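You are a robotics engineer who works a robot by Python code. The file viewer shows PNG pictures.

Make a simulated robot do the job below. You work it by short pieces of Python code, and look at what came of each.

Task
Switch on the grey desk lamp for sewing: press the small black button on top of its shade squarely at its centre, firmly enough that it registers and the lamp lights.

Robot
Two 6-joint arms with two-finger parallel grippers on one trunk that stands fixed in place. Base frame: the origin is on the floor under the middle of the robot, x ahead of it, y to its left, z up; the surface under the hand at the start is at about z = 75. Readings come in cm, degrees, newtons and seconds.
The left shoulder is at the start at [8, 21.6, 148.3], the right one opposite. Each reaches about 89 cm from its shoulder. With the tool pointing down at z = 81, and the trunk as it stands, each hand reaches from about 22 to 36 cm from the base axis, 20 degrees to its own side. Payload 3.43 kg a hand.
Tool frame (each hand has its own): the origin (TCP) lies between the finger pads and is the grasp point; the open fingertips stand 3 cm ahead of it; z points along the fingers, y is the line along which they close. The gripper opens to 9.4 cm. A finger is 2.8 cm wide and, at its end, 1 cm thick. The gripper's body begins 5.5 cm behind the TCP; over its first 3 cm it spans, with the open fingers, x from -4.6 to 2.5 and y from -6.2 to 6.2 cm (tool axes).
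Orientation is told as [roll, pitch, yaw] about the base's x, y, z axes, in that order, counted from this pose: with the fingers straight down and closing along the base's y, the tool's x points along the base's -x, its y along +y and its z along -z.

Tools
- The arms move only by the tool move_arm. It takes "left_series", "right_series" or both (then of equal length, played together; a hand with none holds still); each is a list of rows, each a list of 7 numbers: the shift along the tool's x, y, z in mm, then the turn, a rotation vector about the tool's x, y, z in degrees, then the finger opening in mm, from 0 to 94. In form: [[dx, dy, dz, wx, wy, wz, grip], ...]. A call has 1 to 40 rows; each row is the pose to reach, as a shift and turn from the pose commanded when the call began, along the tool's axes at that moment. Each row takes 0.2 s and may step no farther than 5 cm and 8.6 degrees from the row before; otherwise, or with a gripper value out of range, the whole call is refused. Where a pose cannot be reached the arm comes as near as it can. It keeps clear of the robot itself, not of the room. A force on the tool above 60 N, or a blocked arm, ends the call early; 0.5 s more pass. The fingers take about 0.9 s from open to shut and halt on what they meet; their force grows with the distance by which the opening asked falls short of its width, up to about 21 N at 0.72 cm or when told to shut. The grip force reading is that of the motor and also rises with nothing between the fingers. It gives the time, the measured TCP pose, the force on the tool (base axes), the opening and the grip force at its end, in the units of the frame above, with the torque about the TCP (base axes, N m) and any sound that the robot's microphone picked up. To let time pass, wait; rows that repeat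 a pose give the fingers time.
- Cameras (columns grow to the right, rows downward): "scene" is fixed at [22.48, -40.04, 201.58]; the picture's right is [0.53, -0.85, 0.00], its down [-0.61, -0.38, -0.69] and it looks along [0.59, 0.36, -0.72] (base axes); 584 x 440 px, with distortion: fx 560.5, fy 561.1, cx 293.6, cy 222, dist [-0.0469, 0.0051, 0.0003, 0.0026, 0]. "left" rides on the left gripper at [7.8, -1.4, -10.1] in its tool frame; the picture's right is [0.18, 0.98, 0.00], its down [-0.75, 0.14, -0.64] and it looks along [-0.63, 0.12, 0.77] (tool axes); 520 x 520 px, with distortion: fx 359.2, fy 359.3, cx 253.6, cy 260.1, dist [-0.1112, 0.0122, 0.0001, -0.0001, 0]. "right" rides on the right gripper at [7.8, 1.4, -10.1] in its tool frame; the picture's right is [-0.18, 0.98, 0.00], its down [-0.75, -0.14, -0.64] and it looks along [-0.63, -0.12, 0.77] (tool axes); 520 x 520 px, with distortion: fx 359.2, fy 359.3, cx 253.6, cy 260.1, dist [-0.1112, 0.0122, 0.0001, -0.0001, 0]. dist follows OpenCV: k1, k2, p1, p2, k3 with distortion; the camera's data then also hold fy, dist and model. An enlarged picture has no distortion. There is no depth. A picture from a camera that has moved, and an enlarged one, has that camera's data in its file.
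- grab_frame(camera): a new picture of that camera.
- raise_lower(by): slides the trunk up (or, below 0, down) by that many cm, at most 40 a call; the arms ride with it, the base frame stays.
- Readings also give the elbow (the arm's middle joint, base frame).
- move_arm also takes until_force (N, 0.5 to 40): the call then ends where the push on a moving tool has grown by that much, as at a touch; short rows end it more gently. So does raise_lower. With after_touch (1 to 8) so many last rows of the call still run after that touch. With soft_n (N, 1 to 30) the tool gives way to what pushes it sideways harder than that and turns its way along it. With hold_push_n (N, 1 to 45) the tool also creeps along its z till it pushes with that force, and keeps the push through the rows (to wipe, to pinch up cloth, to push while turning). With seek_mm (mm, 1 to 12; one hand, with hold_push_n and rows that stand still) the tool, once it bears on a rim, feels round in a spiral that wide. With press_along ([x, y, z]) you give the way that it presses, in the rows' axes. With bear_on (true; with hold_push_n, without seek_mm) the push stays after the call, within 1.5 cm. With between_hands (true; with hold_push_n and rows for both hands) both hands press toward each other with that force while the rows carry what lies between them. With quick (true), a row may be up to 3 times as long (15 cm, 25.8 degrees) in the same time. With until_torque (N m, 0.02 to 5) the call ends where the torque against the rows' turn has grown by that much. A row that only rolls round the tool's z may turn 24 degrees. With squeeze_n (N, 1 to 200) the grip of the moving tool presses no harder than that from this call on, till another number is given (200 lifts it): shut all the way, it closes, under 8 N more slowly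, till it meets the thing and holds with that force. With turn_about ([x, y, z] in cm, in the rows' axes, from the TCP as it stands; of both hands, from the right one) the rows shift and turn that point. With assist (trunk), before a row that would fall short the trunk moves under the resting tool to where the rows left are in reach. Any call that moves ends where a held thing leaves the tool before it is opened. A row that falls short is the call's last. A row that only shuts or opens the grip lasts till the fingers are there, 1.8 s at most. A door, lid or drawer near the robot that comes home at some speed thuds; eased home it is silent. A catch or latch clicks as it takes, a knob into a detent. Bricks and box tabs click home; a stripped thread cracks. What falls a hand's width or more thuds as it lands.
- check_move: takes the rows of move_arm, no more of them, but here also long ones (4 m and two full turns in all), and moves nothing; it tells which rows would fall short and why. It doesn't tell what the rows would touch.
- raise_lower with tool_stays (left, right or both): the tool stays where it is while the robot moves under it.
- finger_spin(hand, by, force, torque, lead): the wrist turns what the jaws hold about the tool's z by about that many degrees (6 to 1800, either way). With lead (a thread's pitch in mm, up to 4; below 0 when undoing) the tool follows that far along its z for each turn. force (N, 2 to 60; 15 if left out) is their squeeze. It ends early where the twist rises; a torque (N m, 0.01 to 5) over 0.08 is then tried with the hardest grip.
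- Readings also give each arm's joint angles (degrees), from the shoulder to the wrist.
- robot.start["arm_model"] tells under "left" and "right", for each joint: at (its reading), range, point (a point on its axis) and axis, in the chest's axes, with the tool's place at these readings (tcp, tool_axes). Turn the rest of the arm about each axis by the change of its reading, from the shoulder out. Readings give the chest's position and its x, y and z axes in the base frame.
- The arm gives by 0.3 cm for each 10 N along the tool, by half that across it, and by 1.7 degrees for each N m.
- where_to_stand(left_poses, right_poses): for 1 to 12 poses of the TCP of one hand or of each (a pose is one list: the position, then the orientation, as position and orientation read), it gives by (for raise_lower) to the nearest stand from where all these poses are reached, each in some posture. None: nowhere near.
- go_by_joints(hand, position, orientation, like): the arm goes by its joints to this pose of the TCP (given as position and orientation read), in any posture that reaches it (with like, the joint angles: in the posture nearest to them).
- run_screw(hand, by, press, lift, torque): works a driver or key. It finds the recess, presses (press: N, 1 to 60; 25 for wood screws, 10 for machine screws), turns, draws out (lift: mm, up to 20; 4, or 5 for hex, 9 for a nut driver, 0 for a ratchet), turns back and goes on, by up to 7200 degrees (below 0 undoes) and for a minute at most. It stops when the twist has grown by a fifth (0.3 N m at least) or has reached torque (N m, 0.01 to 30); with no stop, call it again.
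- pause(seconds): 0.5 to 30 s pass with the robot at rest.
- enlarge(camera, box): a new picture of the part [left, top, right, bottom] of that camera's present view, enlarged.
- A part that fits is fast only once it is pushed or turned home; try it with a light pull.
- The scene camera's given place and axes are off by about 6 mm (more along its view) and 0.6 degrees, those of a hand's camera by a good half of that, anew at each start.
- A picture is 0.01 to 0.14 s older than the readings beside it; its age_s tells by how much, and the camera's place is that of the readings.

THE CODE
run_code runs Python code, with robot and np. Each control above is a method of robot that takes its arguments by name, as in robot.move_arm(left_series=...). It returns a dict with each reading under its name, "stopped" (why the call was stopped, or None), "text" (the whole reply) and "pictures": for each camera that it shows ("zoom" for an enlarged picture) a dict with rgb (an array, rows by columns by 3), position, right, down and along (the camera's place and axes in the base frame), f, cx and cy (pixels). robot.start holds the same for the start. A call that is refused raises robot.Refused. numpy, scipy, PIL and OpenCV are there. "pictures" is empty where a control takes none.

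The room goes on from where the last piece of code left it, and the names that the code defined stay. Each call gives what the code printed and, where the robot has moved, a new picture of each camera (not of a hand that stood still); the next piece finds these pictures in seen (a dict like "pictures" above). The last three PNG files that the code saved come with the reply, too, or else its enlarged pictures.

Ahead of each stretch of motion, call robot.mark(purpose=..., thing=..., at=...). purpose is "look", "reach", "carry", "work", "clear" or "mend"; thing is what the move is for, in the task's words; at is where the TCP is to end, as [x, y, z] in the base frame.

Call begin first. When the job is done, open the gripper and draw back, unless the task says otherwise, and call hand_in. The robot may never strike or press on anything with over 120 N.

Request:
begin()

```text
The code runs in /workdir/runs/start0.
time_s: 0.0
left_position: [68.21, 21.51, 117.04]
left_orientation: [0.0, 0.0, 0.0]
left_wrist_force: [0.7, 0.2, -1.0]
left_torque: [-0.02, -0.03, 0.01]
left_opening: 9.4
left_grasp_force: 0.0
left_joint angles: [0.0, 49.3, 0.0, 65.8, 0.0, -115.1, 0.0]
left_elbow: [37.87, 21.67, 127.32]
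right_position: [64.63, -42.2, 116.26]
right_orientation: [0.1, 0.0, -0.3]
right_wrist_force: [-0.1, -0.5, -0.7]
right_torque: [-0.05, 0.01, -0.02]
right_opening: 9.4
right_grasp_force: 0.0
right_joint angles: [20.1, 48.8, 0.0, 65.3, 0.0, -114.1, -20.0]
right_elbow: [35.8, -31.86, 126.9]
trunk travel left (down, up): [-81.4, 2.6]
chest position: [-0.03, 0.01, 148.22]
chest axes: [[1.0, 0.0, -0.0003], [0.0, 1.0, 0.0], [0.0003, 0.0, 1.0]]
at 0 s; pictures: scene, right, left
```

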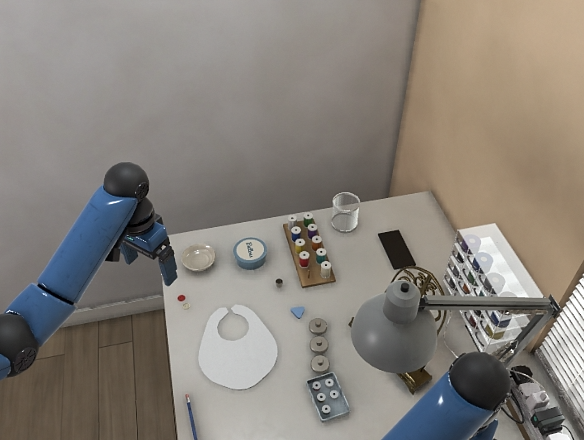

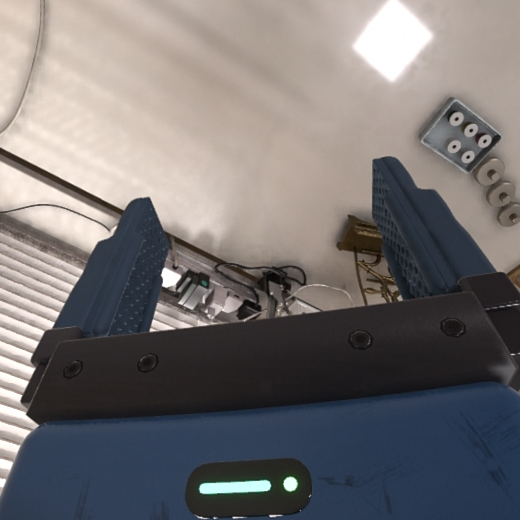

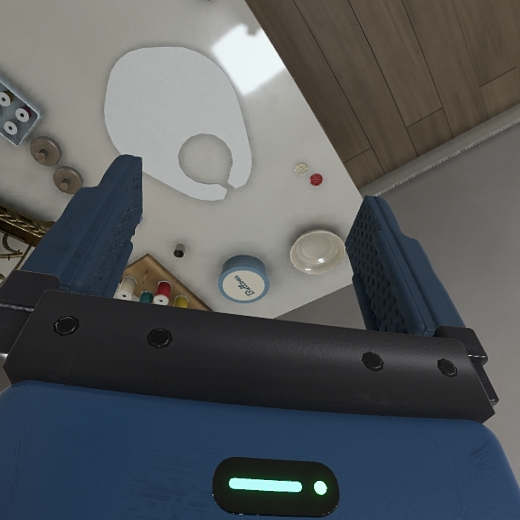

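```python
import json
print(robot.start.keys())
for k,v in robot.start['pictures'].items():
    print(k,{a:(b if a!='rgb' else b.shape) for a,b in v.items()})
print(robot.start['arm_model'])
z1=robot.enlarge(camera='scene',box=[330,250,470,390])
z2=robot.enlarge(camera='scene',box=[370,260,440,330])
z3=robot.enlarge(camera='scene',box=[340,196,584,440])
```

```text
dict_keys(['stopped', 'text', 'time_s', 'left_position', 'left_orientation', 'left_wrist_force', 'left_torque', 'left_opening', 'left_grasp_force', 'left_joint angles', 'left_elbow', 'right_position', 'right_orientation', 'right_wrist_force', 'right_torque', 'right_opening', 'right_grasp_force', 'right_joint angles', 'right_elbow', 'trunk travel left (down, up)', 'chest position', 'chest axes', 'pictures', 'arm_model'])
scene {'position': array([ 22.48, -40.04, 201.58]), 'right': array([ 0.525 , -0.8511,  0.    ]), 'down': array([-0.6124, -0.3778, -0.6944]), 'along': array([ 0.591 ,  0.3646, -0.7196]), 'f': 560.5, 'cx': 293.6, 'cy': 222.0, 'fy': 561.1, 'dist': array([-0.0469,  0.0051,  0.0003,  0.0026,  0.    ]), 'model': 'radial', 'age_s': 0.023, 'rgb': (440, 584, 3)}
right {'position': array([ 56.92, -40.68, 126.43]), 'right': array([ 0.1853,  0.9827, -0.0014]), 'down': array([ 0.753 , -0.1412,  0.6428]), 'along': array([ 0.6314, -0.1201, -0.7661]), 'f': 359.2, 'cx': 253.6, 'cy': 260.1, 'fy': 359.3, 'dist': array([-1.112e-01,  1.220e-02,  1.000e-04, -1.000e-04,  0.000e+00]), 'model': 'radial', 'age_s': 0.029, 'rgb': (520, 520, 3)}
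left {'position': array([ 60.47,  20.14, 127.08]), 'right': array([-1.842e-01,  9.829e-01,  4.000e-04]), 'down': array([0.7519, 0.1406, 0.6441]), 'along': array([ 0.633 ,  0.1189, -0.765 ]), 'f': 359.2, 'cx': 253.6, 'cy': 260.1, 'fy': 359.3, 'dist': array([-1.112e-01,  1.220e-02,  1.000e-04, -1.000e-04,  0.000e+00]), 'model': 'radial', 'age_s': 0.025, 'rgb': (520, 520, 3)}
{'left': {'at': [0.0, 49.28, 0.0, 65.82, 0.0, -115.11, -0.02], 'range': [[-107.0, 107.0], [-66.0, 124.0], [0.0, 0.0], [2.0, 147.0], [-164.0, 164.0], [-115.0, 115.0], [-172.0, 172.0]], 'point': [[7.95, 21.57, 10.21], [7.95, 21.57, 0.02], [16.19, 21.57, -7.07], [37.84, 21.57, -20.8], [48.61, 21.57, -19.84], [68.16, 21.57, -10.67], [68.17, 21.57, -17.67]], 'axis': [[-0.0003, 0.0, 1.0], [0.0001, -1.0, 0.0], [0.0, 0.0, 0.0], [0.0001, -1.0, 0.0], [-0.9054, -0.0001, -0.4246], [0.0001, -1.0, 0.0], [-0.0004, 0.0, 1.0]], 'slides': [False, False, False, False, False, False, False], 'tcp': [68.17, 21.57, -31.17], 'tool_axes': [[-1.0, 0.0002, -0.0004], [0.0002, 1.0, 0.0], [0.0004, 0.0, -1.0]]}, 'right': {'at': [20.05, 48.81, 0.0, 65.27, 0.02, -114.07, -19.97], 'range': [[-107.0, 107.0], [-66.0, 124.0], [0.0, 0.0], [2.0, 147.0], [-164.0, 164.0], [-115.0, 115.0], [-172.0, 172.0]], 'point': [[7.95, -21.56, 10.21], [7.95, -21.56, 0.02], [15.64, -24.36, -7.13], [35.87, -31.74, -21.05], [46.0, -35.44, -20.28], [64.52, -42.2, -11.46], [64.52, -42.2, -18.46]], 'axis': [[0.0003, 0.0, -1.0], [-0.3429, -0.9394, -0.0001], [0.0, 0.0, 0.0], [-0.3429, -0.9394, -0.0001], [0.8575, -0.313, 0.4083], [-0.3428, -0.9394, -0.0004], [0.0005, 0.0002, -1.0]], 'slides': [False, False, False, False, False, False, False], 'tcp': [64.53, -42.2, -31.96], 'tool_axes': [[-1.0, 0.0013, -0.0005], [0.0013, 1.0, 0.0002], [0.0005, 0.0002, -1.0]]}}
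at 0 s; pictures: 002_zoom.png, 003_zoom.png, 004_zoom.png
```

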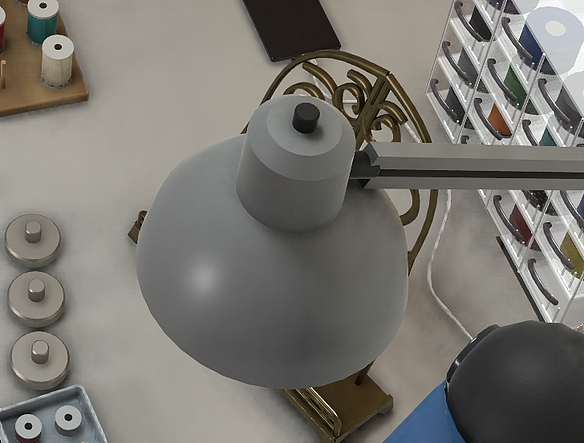

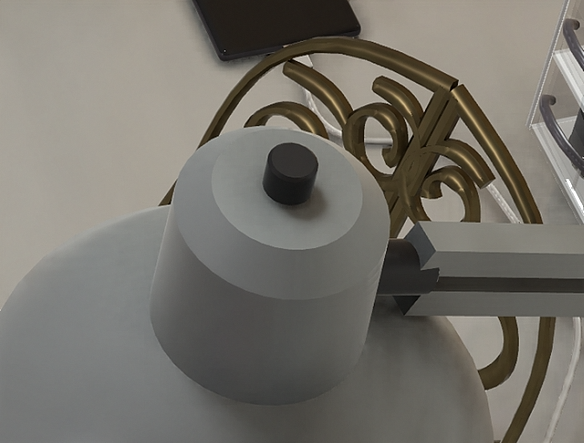

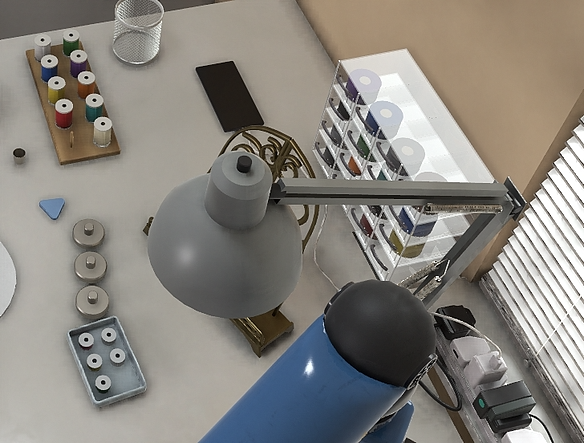

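```python
z4=robot.enlarge(camera='right',box=[200,220,380,340])
z5=robot.enlarge(camera='right',box=[330,130,520,320])
z6=robot.enlarge(camera='scene',box=[420,280,584,404])
for z in (z1,z2,z4): print({a:(b if a!='rgb' else b.shape) for a,b in z['pictures']['zoom'].items()})
```

```text
{'position': array([ 22.48, -40.04, 201.58]), 'right': array([ 0.525 , -0.8511,  0.    ]), 'down': array([-0.6124, -0.3778, -0.6944]), 'along': array([ 0.591 ,  0.3646, -0.7196]), 'f': 1760.5, 'cx': -43.8, 'cy': -88.0, 'age_s': 0.023, 'rgb': (443, 584, 3)}
{'position': array([ 22.48, -40.04, 201.58]), 'right': array([ 0.525 , -0.8511,  0.    ]), 'down': array([-0.6124, -0.3778, -0.6944]), 'along': array([ 0.591 ,  0.3646, -0.7196]), 'f': 3531.4, 'cx': -411.1, 'cy': -239.5, 'age_s': 0.023, 'rgb': (443, 584, 3)}
{'position': array([ 56.92, -40.68, 126.43]), 'right': array([ 0.1853,  0.9827, -0.0014]), 'down': array([ 0.753 , -0.1412,  0.6428]), 'along': array([ 0.6314, -0.1201, -0.7661]), 'f': 1020.9, 'cx': 153.5, 'cy': 202.1, 'age_s': 0.029, 'rgb': (520, 520, 3)}
at 0 s; pictures: 005_zoom.png, 006_zoom.png, 007_zoom.png
```

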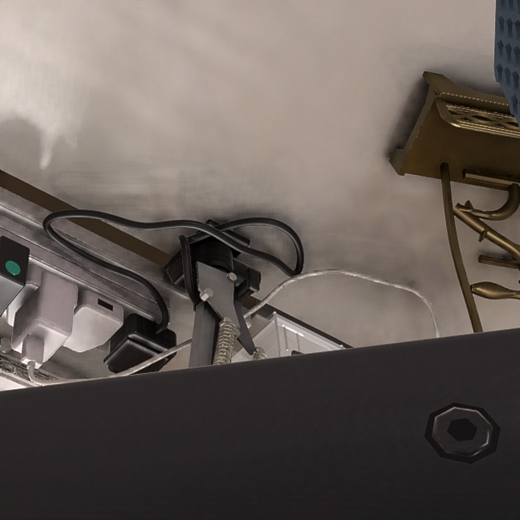

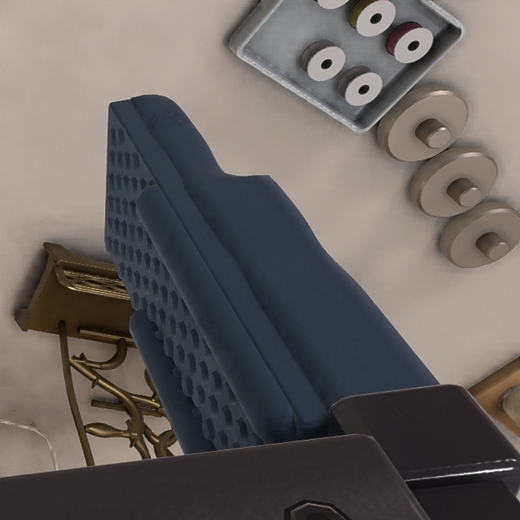

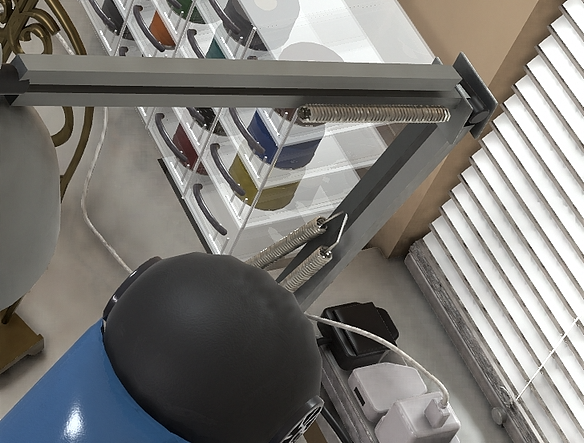

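```python
import cv2
from scipy.spatial.transform import Rotation as Rot
def ray(p,u,v):
    if 'dist' in p:
        K=np.array([[p['f'],0,p['cx']],[0,p['fy'],p['cy']],[0,0,1]])
        x,y=cv2.undistortPoints(np.array([[[u,v]]],float),K,p['dist'])[0,0]
    else:
        x,y=(u-p['cx'])/p['f'],(v-p['cy'])/p['f']
    d=p['along']+x*p['right']+y*p['down']
    return np.array(p['position'],float),d/np.linalg.norm(d)
def atz(r,z):
    o,d=r; return o+d*(z-o[2])/d[2]
def proj(p,X):
    r=np.array(X,float)-p['position']; x=r@p['right']/(r@p['along']); y=r@p['down']/(r@p['along'])
    if 'dist' in p:
        k1,k2,p1,p2,k3=p['dist']; r2=x*x+y*y; s=1+k1*r2+k2*r2*r2
        x,y=x*s+2*p1*x*y+p2*(r2+2*x*x),y*s+p1*(r2+2*y*y)+2*p2*x*y
    return np.array([p['cx']+p['f']*x,p['cy']+p.get('fy',p['f'])*y]).T
def tri(rays):
    A=np.zeros((3,3));b=np.zeros(3)
    for o,d in rays:
        M=np.eye(3)-np.outer(d,d);A+=M;b+=M@o
    X=np.linalg.solve(A,b)
    return X,[np.linalg.norm(np.cross(X-o,d)) for o,d in rays]
np.set_printoptions(precision=3,suppress=True)
Z=lambda z:z['pictures']['zoom']
rb=ray(Z(z2),292,160)
for z in (105,110,115,120,125,130): print('button',atz(rb,z))
print('base',atz(ray(Z(z4),205,262),77), atz(ray(Z(z4),205,262),80))
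re=ray(Z(z6),470,100)
for z in (100,105,110,115): print('elbow',atz(re,z), proj(Z(z4),atz(re,z)))
# table check
print(tri([ray(Z(z1),40,345),ray(Z(z5),438,138)]))
z7=robot.enlarge(camera='right',box=[245,260,315,330])
z8=robot.enlarge(camera='scene',box=[490,285,580,375])
for X in ([86,-24.5,120],[90,-23.6,115],[82,-25.5,125]):
  for t in (0,10,20,25,30,35,40,45):
    zt=np.array([np.sin(np.radians(t)),0,-np.cos(np.radians(t))])
    P=np.array(X)-3*zt
    r=robot.where_to_stand(right_poses=[list(P)+[0,-t,0]])
    print(X,t,r['text'][:150].replace('\n',' '))
```

```text
button [ 98.258 -21.598 105.   ]
button [ 94.335 -22.553 110.   ]
button [ 90.412 -23.508 115.   ]
button [ 86.489 -24.462 120.   ]
button [ 82.566 -25.417 125.   ]
button [ 78.643 -26.372 130.   ]
base [103.396 -46.028  77.   ] [100.576 -45.703  80.   ]
elbow [113.591 -51.163 100.   ] [157.72 686.17]
elbow [109.106 -50.615 105.   ] [152.224 745.731]
elbow [104.622 -50.068 110.   ] [145.041 823.575]
elbow [100.137 -49.52  115.   ] [135.253 929.649]
(array([87.735, -7.681, 76.905]), [np.float64(0.08426086982499383), np.float64(0.0842608698249988)])
[86, -24.5, 120] 0 by: None
[86, -24.5, 120] 10 by: None
[86, -24.5, 120] 20 by: None
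[86, -24.5, 120] 25 by: None
[86, -24.5, 120] 30 by: None
[86, -24.5, 120] 35 by: -10.0
[86, -24.5, 120] 40 by: -10.0
[86, -24.5, 120] 45 by: -10.0
[90, -23.6, 115] 0 by: None
[90, -23.6, 115] 10 by: None
[90, -23.6, 115] 20 by: None
[90, -23.6, 115] 25 by: None
[90, -23.6, 115] 30 by: None
[90, -23.6, 115] 35 by: None
[90, -23.6, 115] 40 by: None
[90, -23.6, 115] 45 by: None
[82, -25.5, 125] 0 by: None
[82, -25.5, 125] 10 by: None
[82, -25.5, 125] 20 by: None
[82, -25.5, 125] 25 by: 0.0
[82, -25.5, 125] 30 by: 0.0
[82, -25.5, 125] 35 by: 0.0
[82, -25.5, 125] 40 by: 0.0
[82, -25.5, 125] 45 by: 0.0
at 0 s; pictures: scene, 008_zoom.png, 009_zoom.png
```

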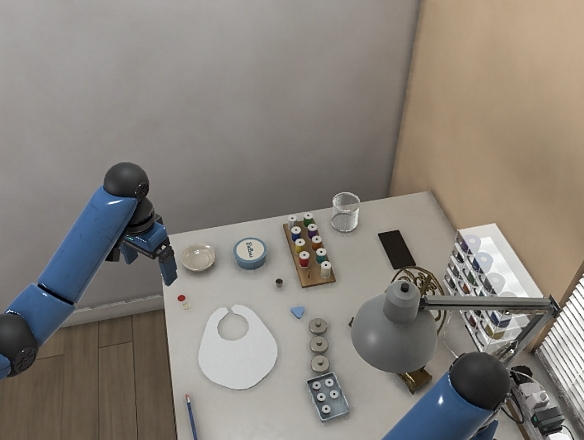

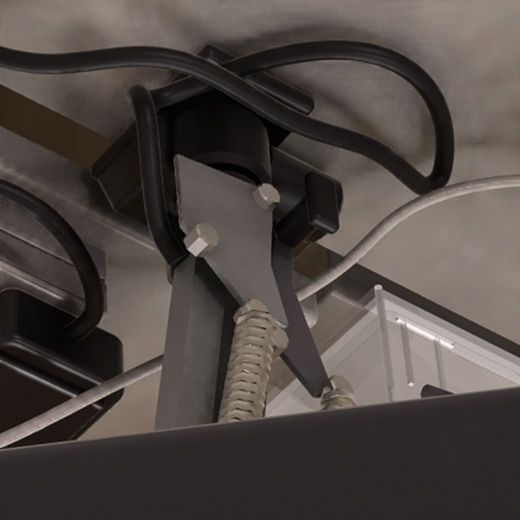

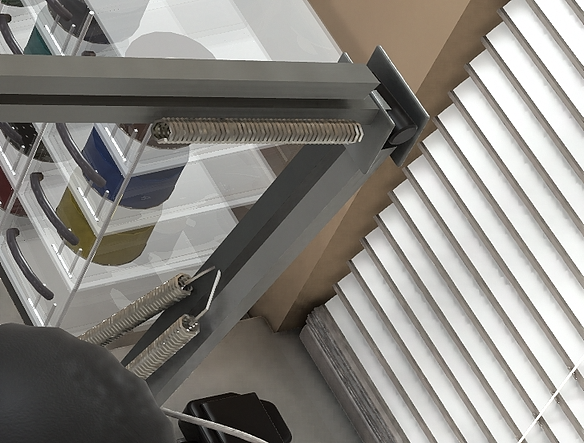

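```python
a=atz(ray(Z(z7),253,312),84);b=atz(ray(Z(z7),340,390),84);print(a,b,np.degrees(np.arctan2(*(b-a)[1::-1])))
a=atz(ray(Z(z8),189,322),94);b=atz(ray(Z(z8),183,282),94);print(a,b,np.degrees(np.arctan2(*(b-a)[1::-1])))
f1=robot.enlarge(camera='right',box=[350,145,450,245])
f2=robot.enlarge(camera='right',box=[90,185,190,285])
f3=robot.enlarge(camera='scene',box=[100,215,200,290])
```

```text
[101.956 -44.768  84.   ] [105.004 -43.108  84.   ] 28.567416463270657
[102.519 -46.939  94.   ] [104.436 -46.098  94.   ] 23.695048625166205
at 0 s; pictures: 035_zoom.png, 036_zoom.png, 037_zoom.png
```

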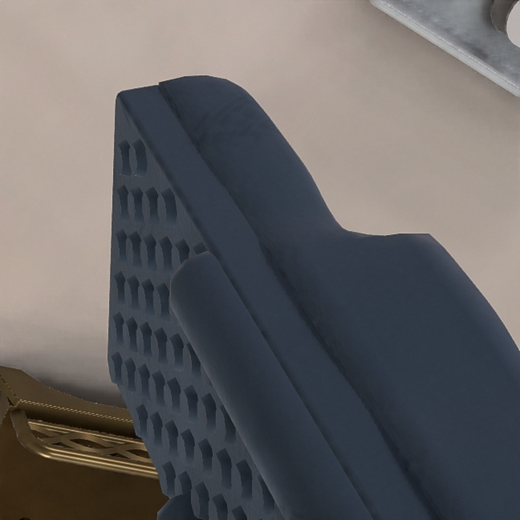

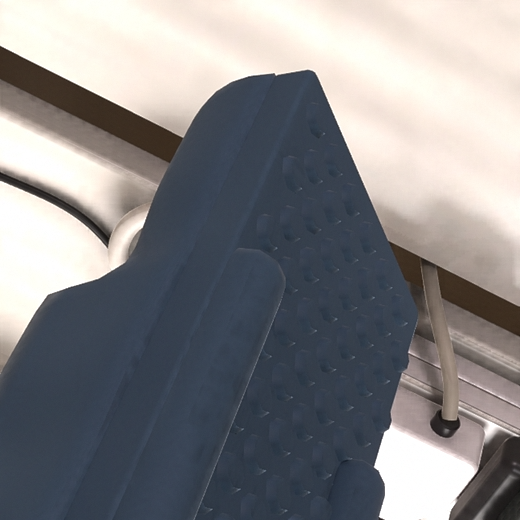

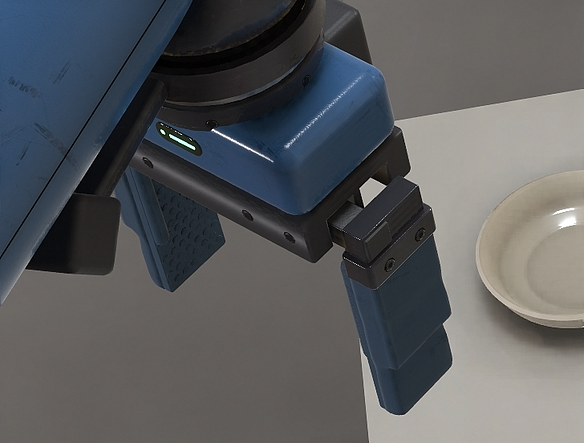

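```python
R0=np.diag([-1.,1,-1])
def Rof(o): return Rot.from_euler('xyz',o,degrees=True).as_matrix()@R0
def oof(R): return Rot.from_matrix(R@R0.T).as_euler('xyz',degrees=True)
P0=np.array(robot.start['right_position']);Rs=Rof(robot.start['right_orientation'])
def toolpt(p,u,v,y,P,R):
    o,d=ray(p,u,v);o=R.T@(o-P);d=R.T@d
    return o+d*(y-o[1])/d[1]
print(toolpt(Z(f1),117,93,4.7,P0,Rs),toolpt(Z(f1),108,378,4.7,P0,Rs))
print(toolpt(Z(f2),314,70,-4.7,P0,Rs),toolpt(Z(f2),418,312,-4.7,P0,Rs))
def row(P,R,P1,R1,g):
    return list(R.T@(np.array(P1)-P)*10)+list(Rot.from_matrix(R.T@R1).as_rotvec(degrees=True))+[g]
for X in ([86.5,-24.5,120],[90.4,-23.5,115],[92.4,-23,112.5],[94.3,-22.5,110]):
  for t in (35,40,45,50,55,60,65,70):
    R=Rof([0,-t,0]);P=np.array(X)-R@np.array([1.4,0,3])
    W=P-20.5*R[:,2]
    r=robot.where_to_stand(right_poses=[list(P)+[0,-t,0]])
    print(X,t,P,W,r['by'])
```

```text
[1.708 4.7   1.815] [-0.788  4.7    1.774]
[ 0.505 -4.7    4.102] [-2.345 -4.7    4.146]
[86.5, -24.5, 120] 35 [ 85.926 -24.5   123.26 ] [ 74.168 -24.5   140.053] None
[86.5, -24.5, 120] 40 [ 85.644 -24.5   123.198] [ 72.467 -24.5   138.902] -10.0
[86.5, -24.5, 120] 45 [ 85.369 -24.5   123.111] [ 70.873 -24.5   137.607] -10.0
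[86.5, -24.5, 120] 50 [ 85.102 -24.5   123.001] [ 69.398 -24.5   136.178] -10.0
[86.5, -24.5, 120] 55 [ 84.846 -24.5   122.868] [ 68.053 -24.5   134.626] -10.0
[86.5, -24.5, 120] 60 [ 84.602 -24.5   122.712] [ 66.848 -24.5   132.962] -10.0
[86.5, -24.5, 120] 65 [ 84.373 -24.5   122.537] [ 65.793 -24.5   131.2  ] -10.0
[86.5, -24.5, 120] 70 [ 84.16  -24.5   122.342] [ 64.896 -24.5   129.353] -20.0
[90.4, -23.5, 115] 35 [ 89.826 -23.5   118.26 ] [ 78.068 -23.5   135.053] None
[90.4, -23.5, 115] 40 [ 89.544 -23.5   118.198] [ 76.367 -23.5   133.902] None
[90.4, -23.5, 115] 45 [ 89.269 -23.5   118.111] [ 74.773 -23.5   132.607] None
[90.4, -23.5, 115] 50 [ 89.002 -23.5   118.001] [ 73.298 -23.5   131.178] None
[90.4, -23.5, 115] 55 [ 88.746 -23.5   117.868] [ 71.953 -23.5   129.626] -10.0
[90.4, -23.5, 115] 60 [ 88.502 -23.5   117.712] [ 70.748 -23.5   127.962] -20.0
[90.4, -23.5, 115] 65 [ 88.273 -23.5   117.537] [ 69.693 -23.5   126.2  ] -20.0
[90.4, -23.5, 115] 70 [ 88.06  -23.5   117.342] [ 68.796 -23.5   124.353] -20.0
[92.4, -23, 112.5] 35 [ 91.826 -23.    115.76 ] [ 80.068 -23.    132.553] None
[92.4, -23, 112.5] 40 [ 91.544 -23.    115.698] [ 78.367 -23.    131.402] None
[92.4, -23, 112.5] 45 [ 91.269 -23.    115.611] [ 76.773 -23.    130.107] None
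[92.4, -23, 112.5] 50 [ 91.002 -23.    115.501] [ 75.298 -23.    128.678] None
[92.4, -23, 112.5] 55 [ 90.746 -23.    115.368] [ 73.953 -23.    127.126] None
[92.4, -23, 112.5] 60 [ 90.502 -23.    115.212] [ 72.748 -23.    125.462] -20.0
[92.4, -23, 112.5] 65 [ 90.273 -23.    115.037] [ 71.693 -23.    123.7  ] -20.0
[92.4, -23, 112.5] 70 [ 90.06  -23.    114.842] [ 70.796 -23.    121.853] -20.0
[94.3, -22.5, 110] 35 [ 93.726 -22.5   113.26 ] [ 81.968 -22.5   130.053] None
[94.3, -22.5, 110] 40 [ 93.444 -22.5   113.198] [ 80.267 -22.5   128.902] None
[94.3, -22.5, 110] 45 [ 93.169 -22.5   113.111] [ 78.673 -22.5   127.607] None
[94.3, -22.5, 110] 50 [ 92.902 -22.5   113.001] [ 77.198 -22.5   126.178] None
[94.3, -22.5, 110] 55 [ 92.646 -22.5   112.868] [ 75.853 -22.5   124.626] None
[94.3, -22.5, 110] 60 [ 92.402 -22.5   112.712] [ 74.648 -22.5   122.962] None
[94.3, -22.5, 110] 65 [ 92.173 -22.5   112.537] [ 73.593 -22.5   121.2  ] None
[94.3, -22.5, 110] 70 [ 91.96  -22.5   112.342] [ 72.696 -22.5   119.353] -30.0
at 0 s; pictures: scene
```

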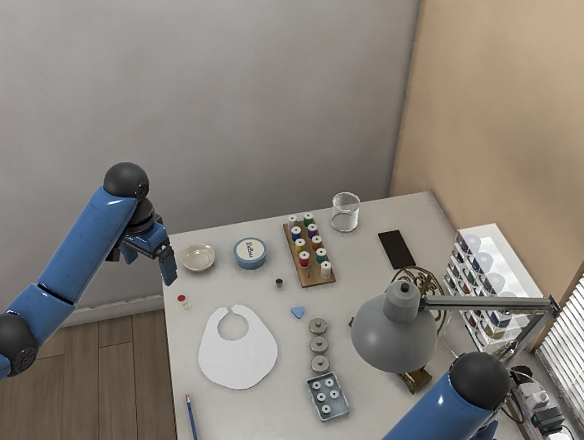

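```python
def path(P,R,P1,R1,g0,g1,n):
    full=np.array(row(P,R,P1,R1,g1)); rows=[]
    for i in range(1,n+1):
        s=0.5-0.5*np.cos(np.pi*i/n)
        rows.append([float(x) for x in full[:6]*s]+[float(g0+(g1-g0)*min(1,i/(n*0.7)))])
    return rows
P1=np.array([77,-25,125.]);R1=Rof([0,-50,0])
rows=path(P0,Rs,P1,R1,0,0,12)
c=robot.check_move(right_series=rows);print(c['text'])
```

```text
every row is in reach
at 0 s; pictures: scene
```

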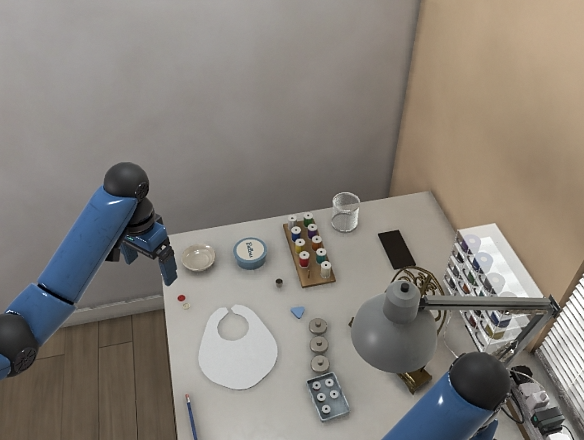

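```python
robot.mark(purpose='reach',thing='small black button on top of the lamp shade',at=[float(x) for x in P1])
m1=robot.move_arm(right_series=rows);print(m1['text'])
```

```text
time_s: 2.9
left_position: [68.23, 21.51, 117.04]
left_orientation: [0.0, 0.0, 0.0]
left_wrist_force: [-0.3, -0.3, -0.1]
left_torque: [0.0, 0.0, 0.0]
left_opening: 9.4
left_grasp_force: 0.1
left_joint angles: [0.0, 49.3, 0.0, 65.9, 0.0, -115.2, 0.0]
left_elbow: [37.83, 21.71, 127.61]
right_position: [76.98, -25.07, 124.65]
right_orientation: [0.0, -49.6, 0.5]
right_wrist_force: [0.3, -1.2, -2.8]
right_torque: [-0.05, 0.13, -0.04]
right_opening: 0.0
right_grasp_force: 15.7
right_joint angles: [3.8, 38.6, 0.0, 87.5, 3.2, -76.4, -3.5]
right_elbow: [33.39, -23.61, 122.3]
right joints allow a turn about the tool's z of: [170.0, -160.0]
trunk travel left (down, up): [-81.4, 2.6]
chest position: [0.01, -0.02, 148.22]
chest axes: [[1.0, 0.0, -0.0006], [0.0, 1.0, 0.0003], [0.0006, -0.0003, 1.0]]
at 3 s; pictures: scene, right
```

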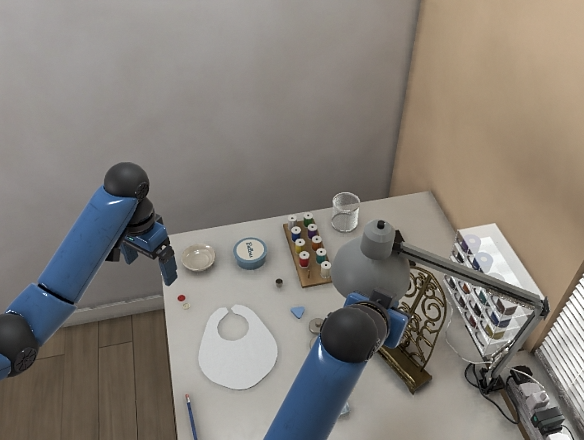

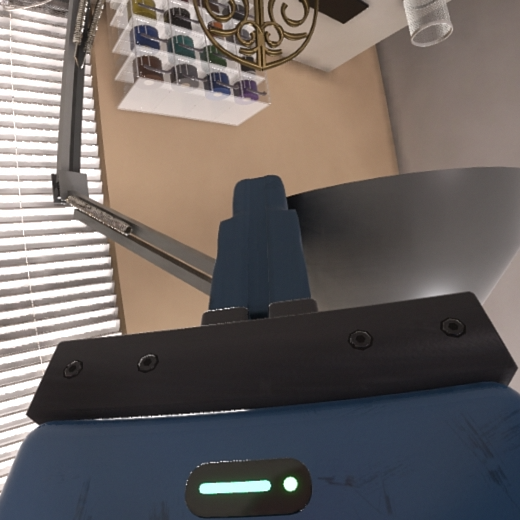

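```python
s1=seen
a1=robot.enlarge(camera='scene',box=[310,205,450,345])
a2=robot.enlarge(camera='scene',box=[345,200,415,270])
a3=robot.enlarge(camera='scene',box=[340,210,584,410])
```

```text
at 3 s; pictures: 075_zoom.png, 076_zoom.png, 077_zoom.png
```

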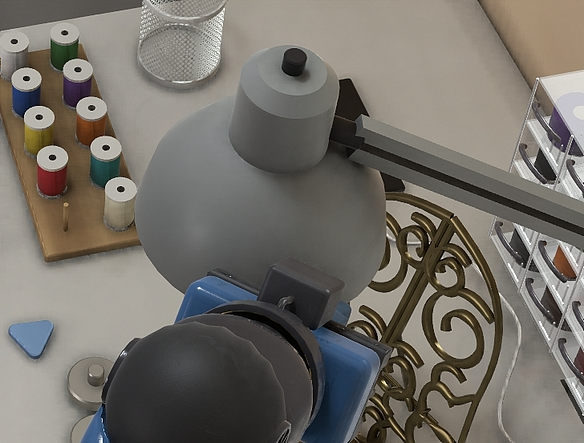

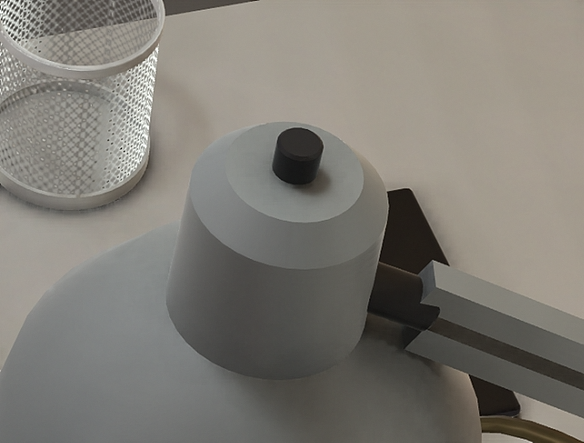

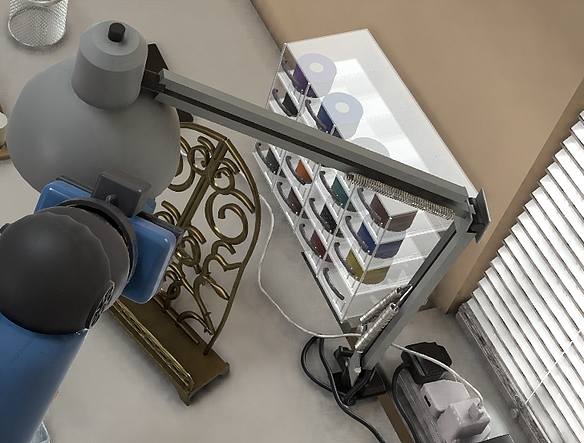

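```python
a4=robot.enlarge(camera='right',box=[30,140,170,280])
a5=robot.enlarge(camera='right',box=[200,100,520,420])
a6=robot.enlarge(camera='scene',box=[480,270,570,360])
```

```text
at 3 s; pictures: 078_zoom.png, 079_zoom.png, 080_zoom.png
```

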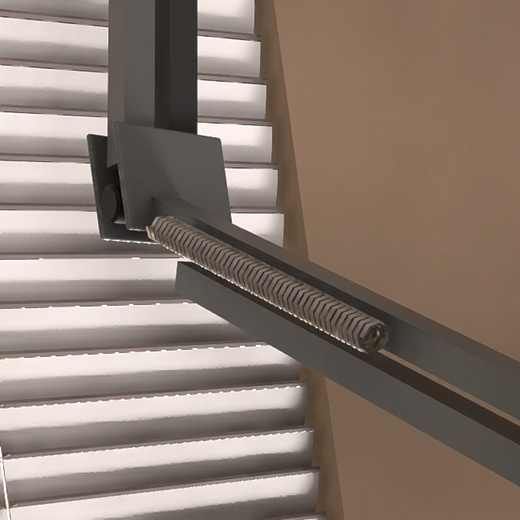

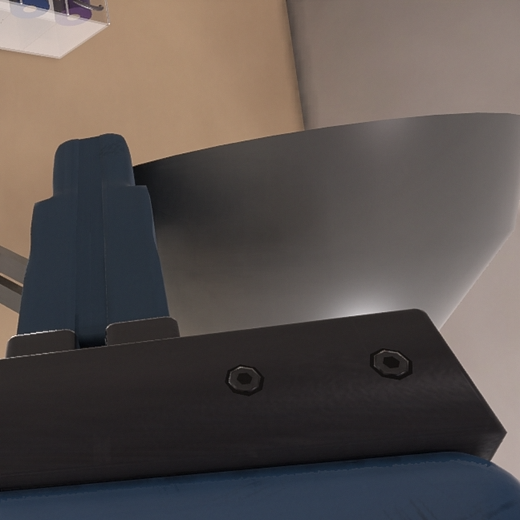

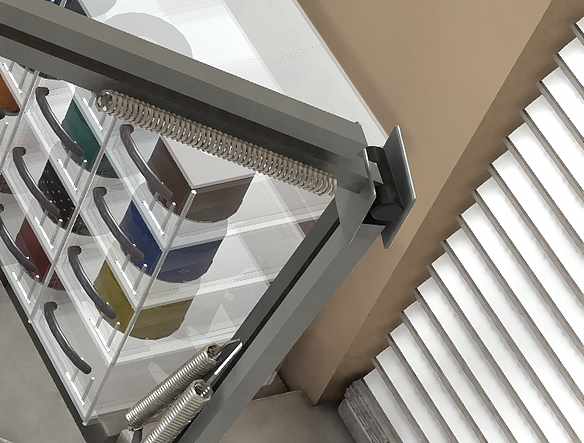

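```python
from PIL import Image
from scipy.optimize import least_squares
print('spring far end',tri([ray(Z(a4),375,336),ray(Z(a6),104,101)]))
print('spring elbow end',tri([ray(Z(a4),155,228),ray(Z(a6),334,186)]))
print('plate corner',tri([ray(Z(a4),114,123),ray(Z(a6),347,244)]))
print('plate2 corner',tri([ray(Z(a4),88,135),ray(Z(a6),387,248)]),tri([ray(Z(a4),101,238),ray(Z(a6),415,198)]))
def save(p,name,scale=2,gam=0.7,box=None):
    im=p['rgb']
    if box: im=im[box[1]:box[3],box[0]:box[2]]
    im=(255*(im/255.)**gam).astype(np.uint8)
    Image.fromarray(cv2.resize(im,None,fx=scale,fy=scale,interpolation=cv2.INTER_CUBIC)).save(name)
save(Z(z1),'o1.png');save(Z(a1),'n1.png');save(Z(a5),'n5.png')
```

```text
spring far end (array([ 92.694, -37.398, 120.923]), [np.float64(0.40073075262849184), np.float64(0.4007307526284943)])
spring elbow end (array([ 97.789, -46.065, 115.91 ]), [np.float64(0.41090725706371106), np.float64(0.41090725706370146)])
plate corner (array([ 98.549, -47.486, 112.274]), [np.float64(0.4733421766631161), np.float64(0.4733421766631243)])
plate2 corner (array([ 99.234, -48.87 , 112.229]), [np.float64(0.4820985655436933), np.float64(0.4820985655436575)]) (array([ 99.258, -48.873, 115.496]), [np.float64(0.44056420647379774), np.float64(0.44056420647378514)])
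at 3 s; pictures: o1.png, n1.png, n5.png
```

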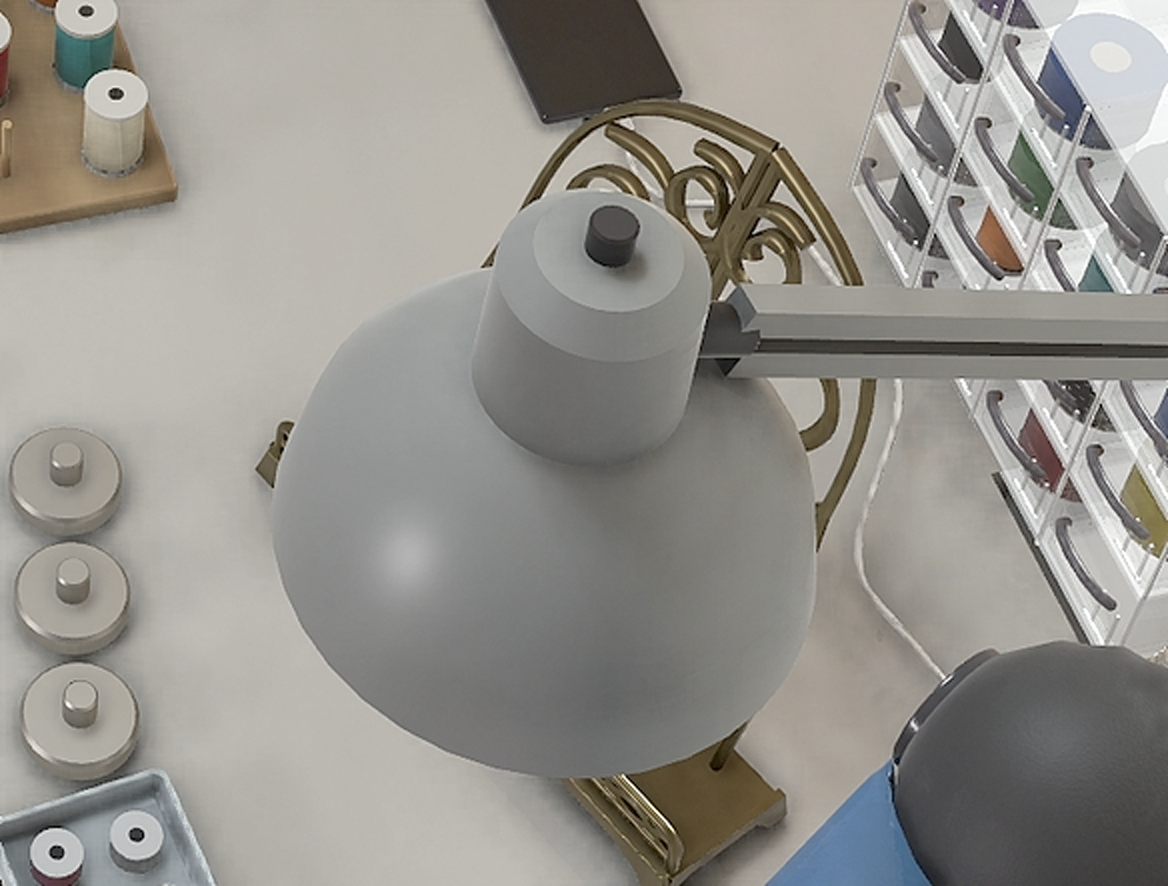

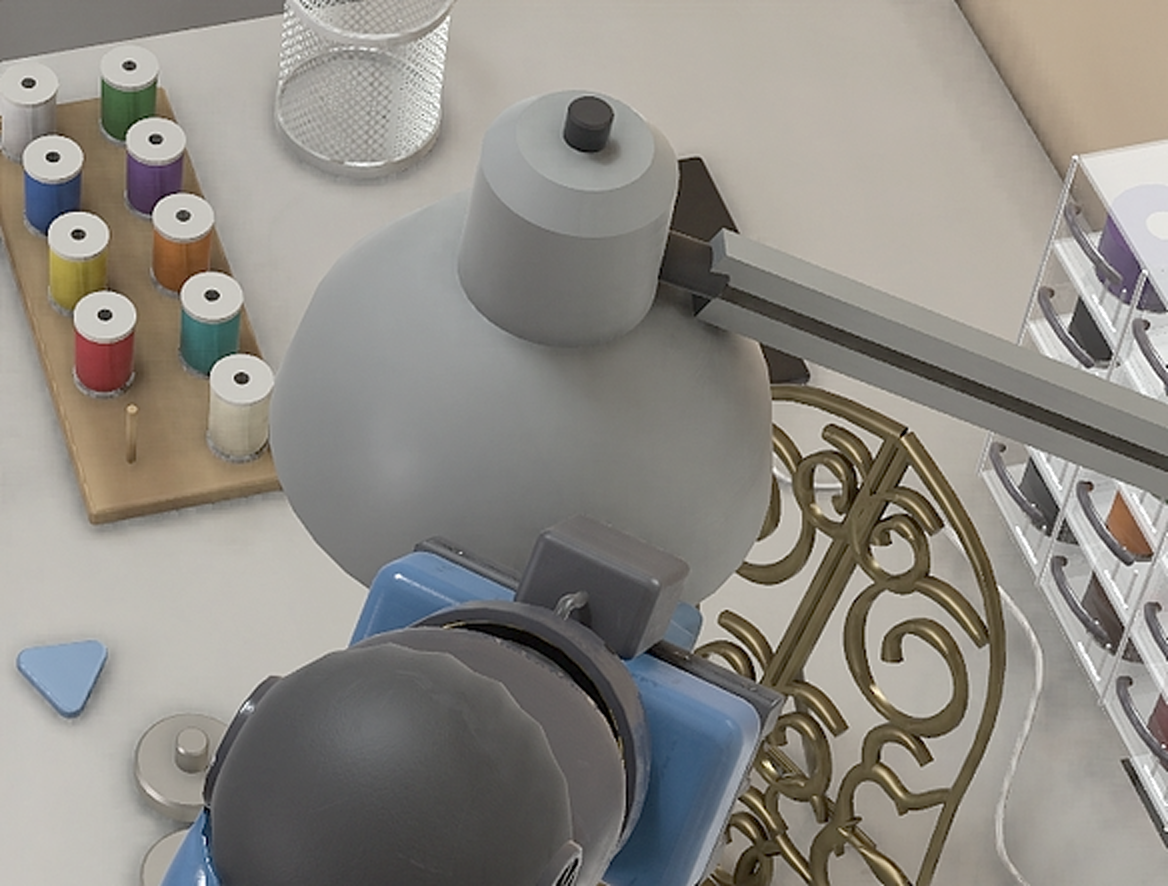

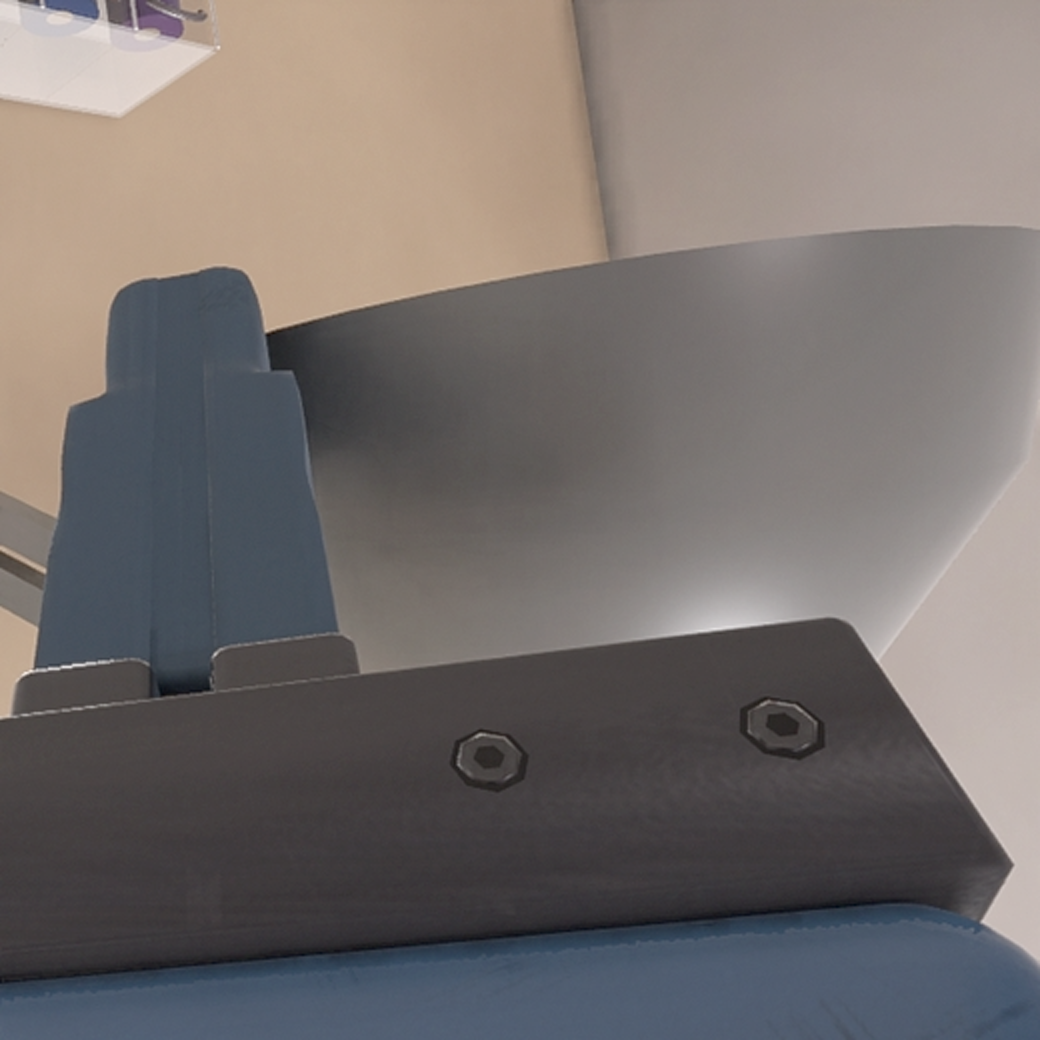

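```python
def cres(p,pts,C,n,r):
    a=np.cross(n,[0,1,0]);a/=np.linalg.norm(a);b=np.cross(n,a)
    th=np.linspace(0,2*np.pi,721)
    uv=proj(p,C+r*(np.outer(np.cos(th),a)+np.outer(np.sin(th),b)))
    out=[]
    for q in pts:
        i=min(np.argmin(((uv-q)**2).sum(1)),719);t=uv[i+1]-uv[i];t/=np.linalg.norm(t)
        d=q-uv[i];out.append(t[0]*d[1]-t[1]*d[0])
    return out
A=lambda *x:np.array(x,float)
orim=A((273,520),(280,580),(305,635),(345,683),(400,722),(460,752),(520,770),(580,776),(650,768),(705,748),(755,715),(790,668),(810,615))/2
nrim=A((272,430),(280,480),(300,520),(330,556),(362,583),(705,598),(740,562),(762,515))/2
hrim=A((270,333),(350,312),(440,292),(530,274),(610,260),(700,247),(800,235),(900,228),(980,226),(1035,229))/2
oc1=A((211,178),(295,248),(362,195),(232,224),(345,231));oc2=A((173,200),(200,255),(250,288),(300,298),(350,287),(383,255))
oc3=A((150,308),(170,357),(215,391),(270,405),(325,397),(360,368))
nc1=A((228,168),(300,222),(364,176),(292,122),(248,207));nc2=A((189,190),(210,235),(250,260),(295,269),(345,260),(380,230))
nc3=A((167,300),(185,339),(225,368),(275,380),(325,370),(355,345))
def res(x,tiltw=0.0):
    Co,Cn=x[0:3],x[3:6];no=np.array([x[6],x[7],1]);nn=np.array([x[8],x[9],1]);no/=np.linalg.norm(no);nn/=np.linalg.norm(nn)
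    r,h1,r1,h2,r2,h3,r3,hb=x[10:18]
    o=[]
    o+=cres(Z(z1),orim,Co,no,r)+cres(Z(a1),nrim,Cn,nn,r)+cres(Z(a5),hrim,Cn,nn,r)
    for p,C,n,cs,bt in ((Z(z2),Co,no,(oc1,oc2,oc3),(292.5,161)),(Z(a2),Cn,nn,(nc1,nc2,nc3),(299,143))):
        for c,h,rr in zip(cs,(h1,h2,h3),(r1,r2,r3)): o+=cres(p,c,C+h*n,n,rr)
        o+=list(proj(p,C+hb*n)-bt)
    o+=list(tiltw*x[6:10])
    return np.array(o)
x0=[75,-27,123,84,-19,123,0,0,0,0,7,12,1.7,11,2.5,6,2.6,13]
for w in (0,1000):
    s=least_squares(res,x0,args=(w,));x=s.x;print(x,np.sqrt(np.mean(s.fun**2)))
rn=ray(Z(a2),299,143)
for z in (132,134,136,138): print(atz(rb,z),atz(rn,z))
b1=robot.enlarge(camera='scene',box=[455,335,525,405])
```

```text
[ 74.45  -27.472 122.173  82.97  -18.752 123.478  -0.022  -0.003  -0.018
  -0.044   7.066  12.504   1.742  11.687   2.561   7.363   2.711  13.561] 1.2298395940252247
[ 74.334 -27.482 122.099  82.959 -19.076 123.319  -0.      0.001   0.001
  -0.007   7.005  12.38    1.758  11.513   2.559   7.324   2.712  13.41 ] 2.3599675786394054
[ 77.074 -26.754 132.   ] [ 87.427 -17.708 132.   ]
[ 75.504 -27.136 134.   ] [ 85.561 -18.35  134.   ]
[ 73.935 -27.518 136.   ] [ 83.694 -18.992 136.   ]
[ 72.366 -27.899 138.   ] [ 81.827 -19.634 138.   ]
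at 3 s; pictures: 081_zoom.png
```

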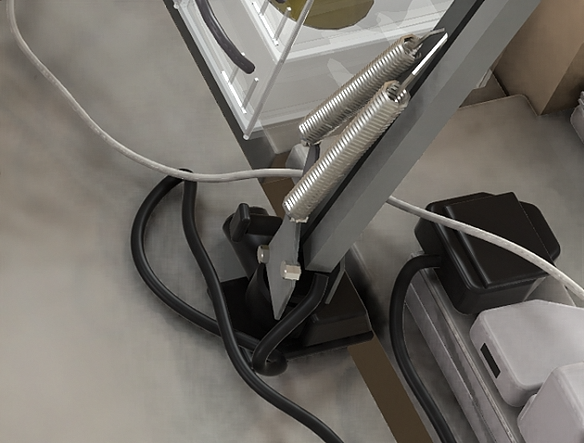

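```python
pz=robot.pause(seconds=0.5);print(pz['right_wrist_force'],pz['right_torque'],pz['right_position'],pz['right_orientation'],pz['left_wrist_force'])
print('bolt1',tri([ray(Z(z7),201,239),ray(Z(b1),291,272)]))
print('bolt2',tri([ray(Z(z7),266,196),ray(Z(b1),264,254)]))
print('plate tip',tri([ray(Z(z7),175,154),ray(Z(b1),277,320)]))
print('knob',tri([ray(Z(z7),322,205),ray(Z(b1),240,222)]))
print('spring lo near',tri([ray(Z(z7),253,308),ray(Z(b1),293,213)]))
print('spring lo far',tri([ray(Z(z7),340,385),ray(Z(b1),307,136)]))
print('rack corner',tri([ray(Z(z7),378,287),ray(Z(b1),247,137)]))
print('clamp corner',tri([ray(Z(z7),92,172),ray(Z(b1),373,338)]))
S=robot.start['pictures']['scene']
for nm,po,qo,pn,qn,z in (('sp far',Z(z8),(183,282),Z(b1),(410,45),95),('sp near',Z(z8),(189,322),Z(b1),(392,92),95),('plate2 lo',Z(z8),(401,166),Z(a6),(387,248),112.2),('plate2 hi',Z(z8),(428,116),Z(a6),(415,198),115.5),('plate2 top',Z(z8),(379,45),Z(a6),(398,125),117),('spring end',Z(z8),(160,131),Z(a6),(104,101),120.9)):
    print(nm,atz(ray(po,*qo),z),atz(ray(pn,*qn),z))
b2=robot.enlarge(camera='scene',box=[465,360,510,400])
b3=robot.enlarge(camera='right',box=[0,0,220,220])
save(Z(b2),'b2.png',2,0.5);save(Z(z7),'z7.png',2,0.5);save(Z(b3),'b3.png',2,0.7)
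```

```text
[-0.6, -0.5, -3.6] [-0.03, 0.1, -0.01] [77.02, -25.04, 124.67] [0.0, -49.7, 0.5] [0.5, -0.1, 0.1]
bolt1 (array([101.513, -45.638,  81.917]), [np.float64(0.19762503974668183), np.float64(0.1976250397466896)])
bolt2 (array([104.794, -44.49 ,  77.34 ]), [np.float64(0.017112007806947747), np.float64(0.017112007806954155)])
plate tip (array([100.579, -45.976,  79.915]), [np.float64(0.2716677064072475), np.float64(0.2716677064072202)])
knob (array([106.24 , -43.207,  76.466]), [np.float64(0.0695597235289339), np.float64(0.06955972352893172)])
spring lo near (array([103.894, -44.83 ,  82.064]), [np.float64(0.10615613569431927), np.float64(0.1061561356943309)])
spring lo far (array([108.27 , -43.721,  80.928]), [np.float64(0.46076383588958336), np.float64(0.4607638358895977)])
rack corner (array([111.08 , -42.187,  75.062]), [np.float64(0.11644683762535805), np.float64(0.116446837625364)])
clamp corner (array([104.79 , -49.192,  75.501]), [np.float64(0.17588059898151615), np.float64(0.17588059898150452)])
sp far [103.674 -46.042  95.   ] [103.697 -45.653  95.   ]
sp near [101.775 -46.875  95.   ] [101.496 -45.678  95.   ]
plate2 lo [100.255 -50.811 112.2  ] [ 98.77  -49.156 112.2  ]
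plate2 hi [100.262 -50.731 115.5  ] [ 98.814 -49.143 115.5  ]
plate2 top [101.308 -48.139 117.   ] [100.58  -47.577 117.   ]
spring end [ 89.68  -42.052 120.9  ] [ 92.398 -37.724 120.9  ]
at 3 s; pictures: scene, b2.png, z7.png, b3.png
```

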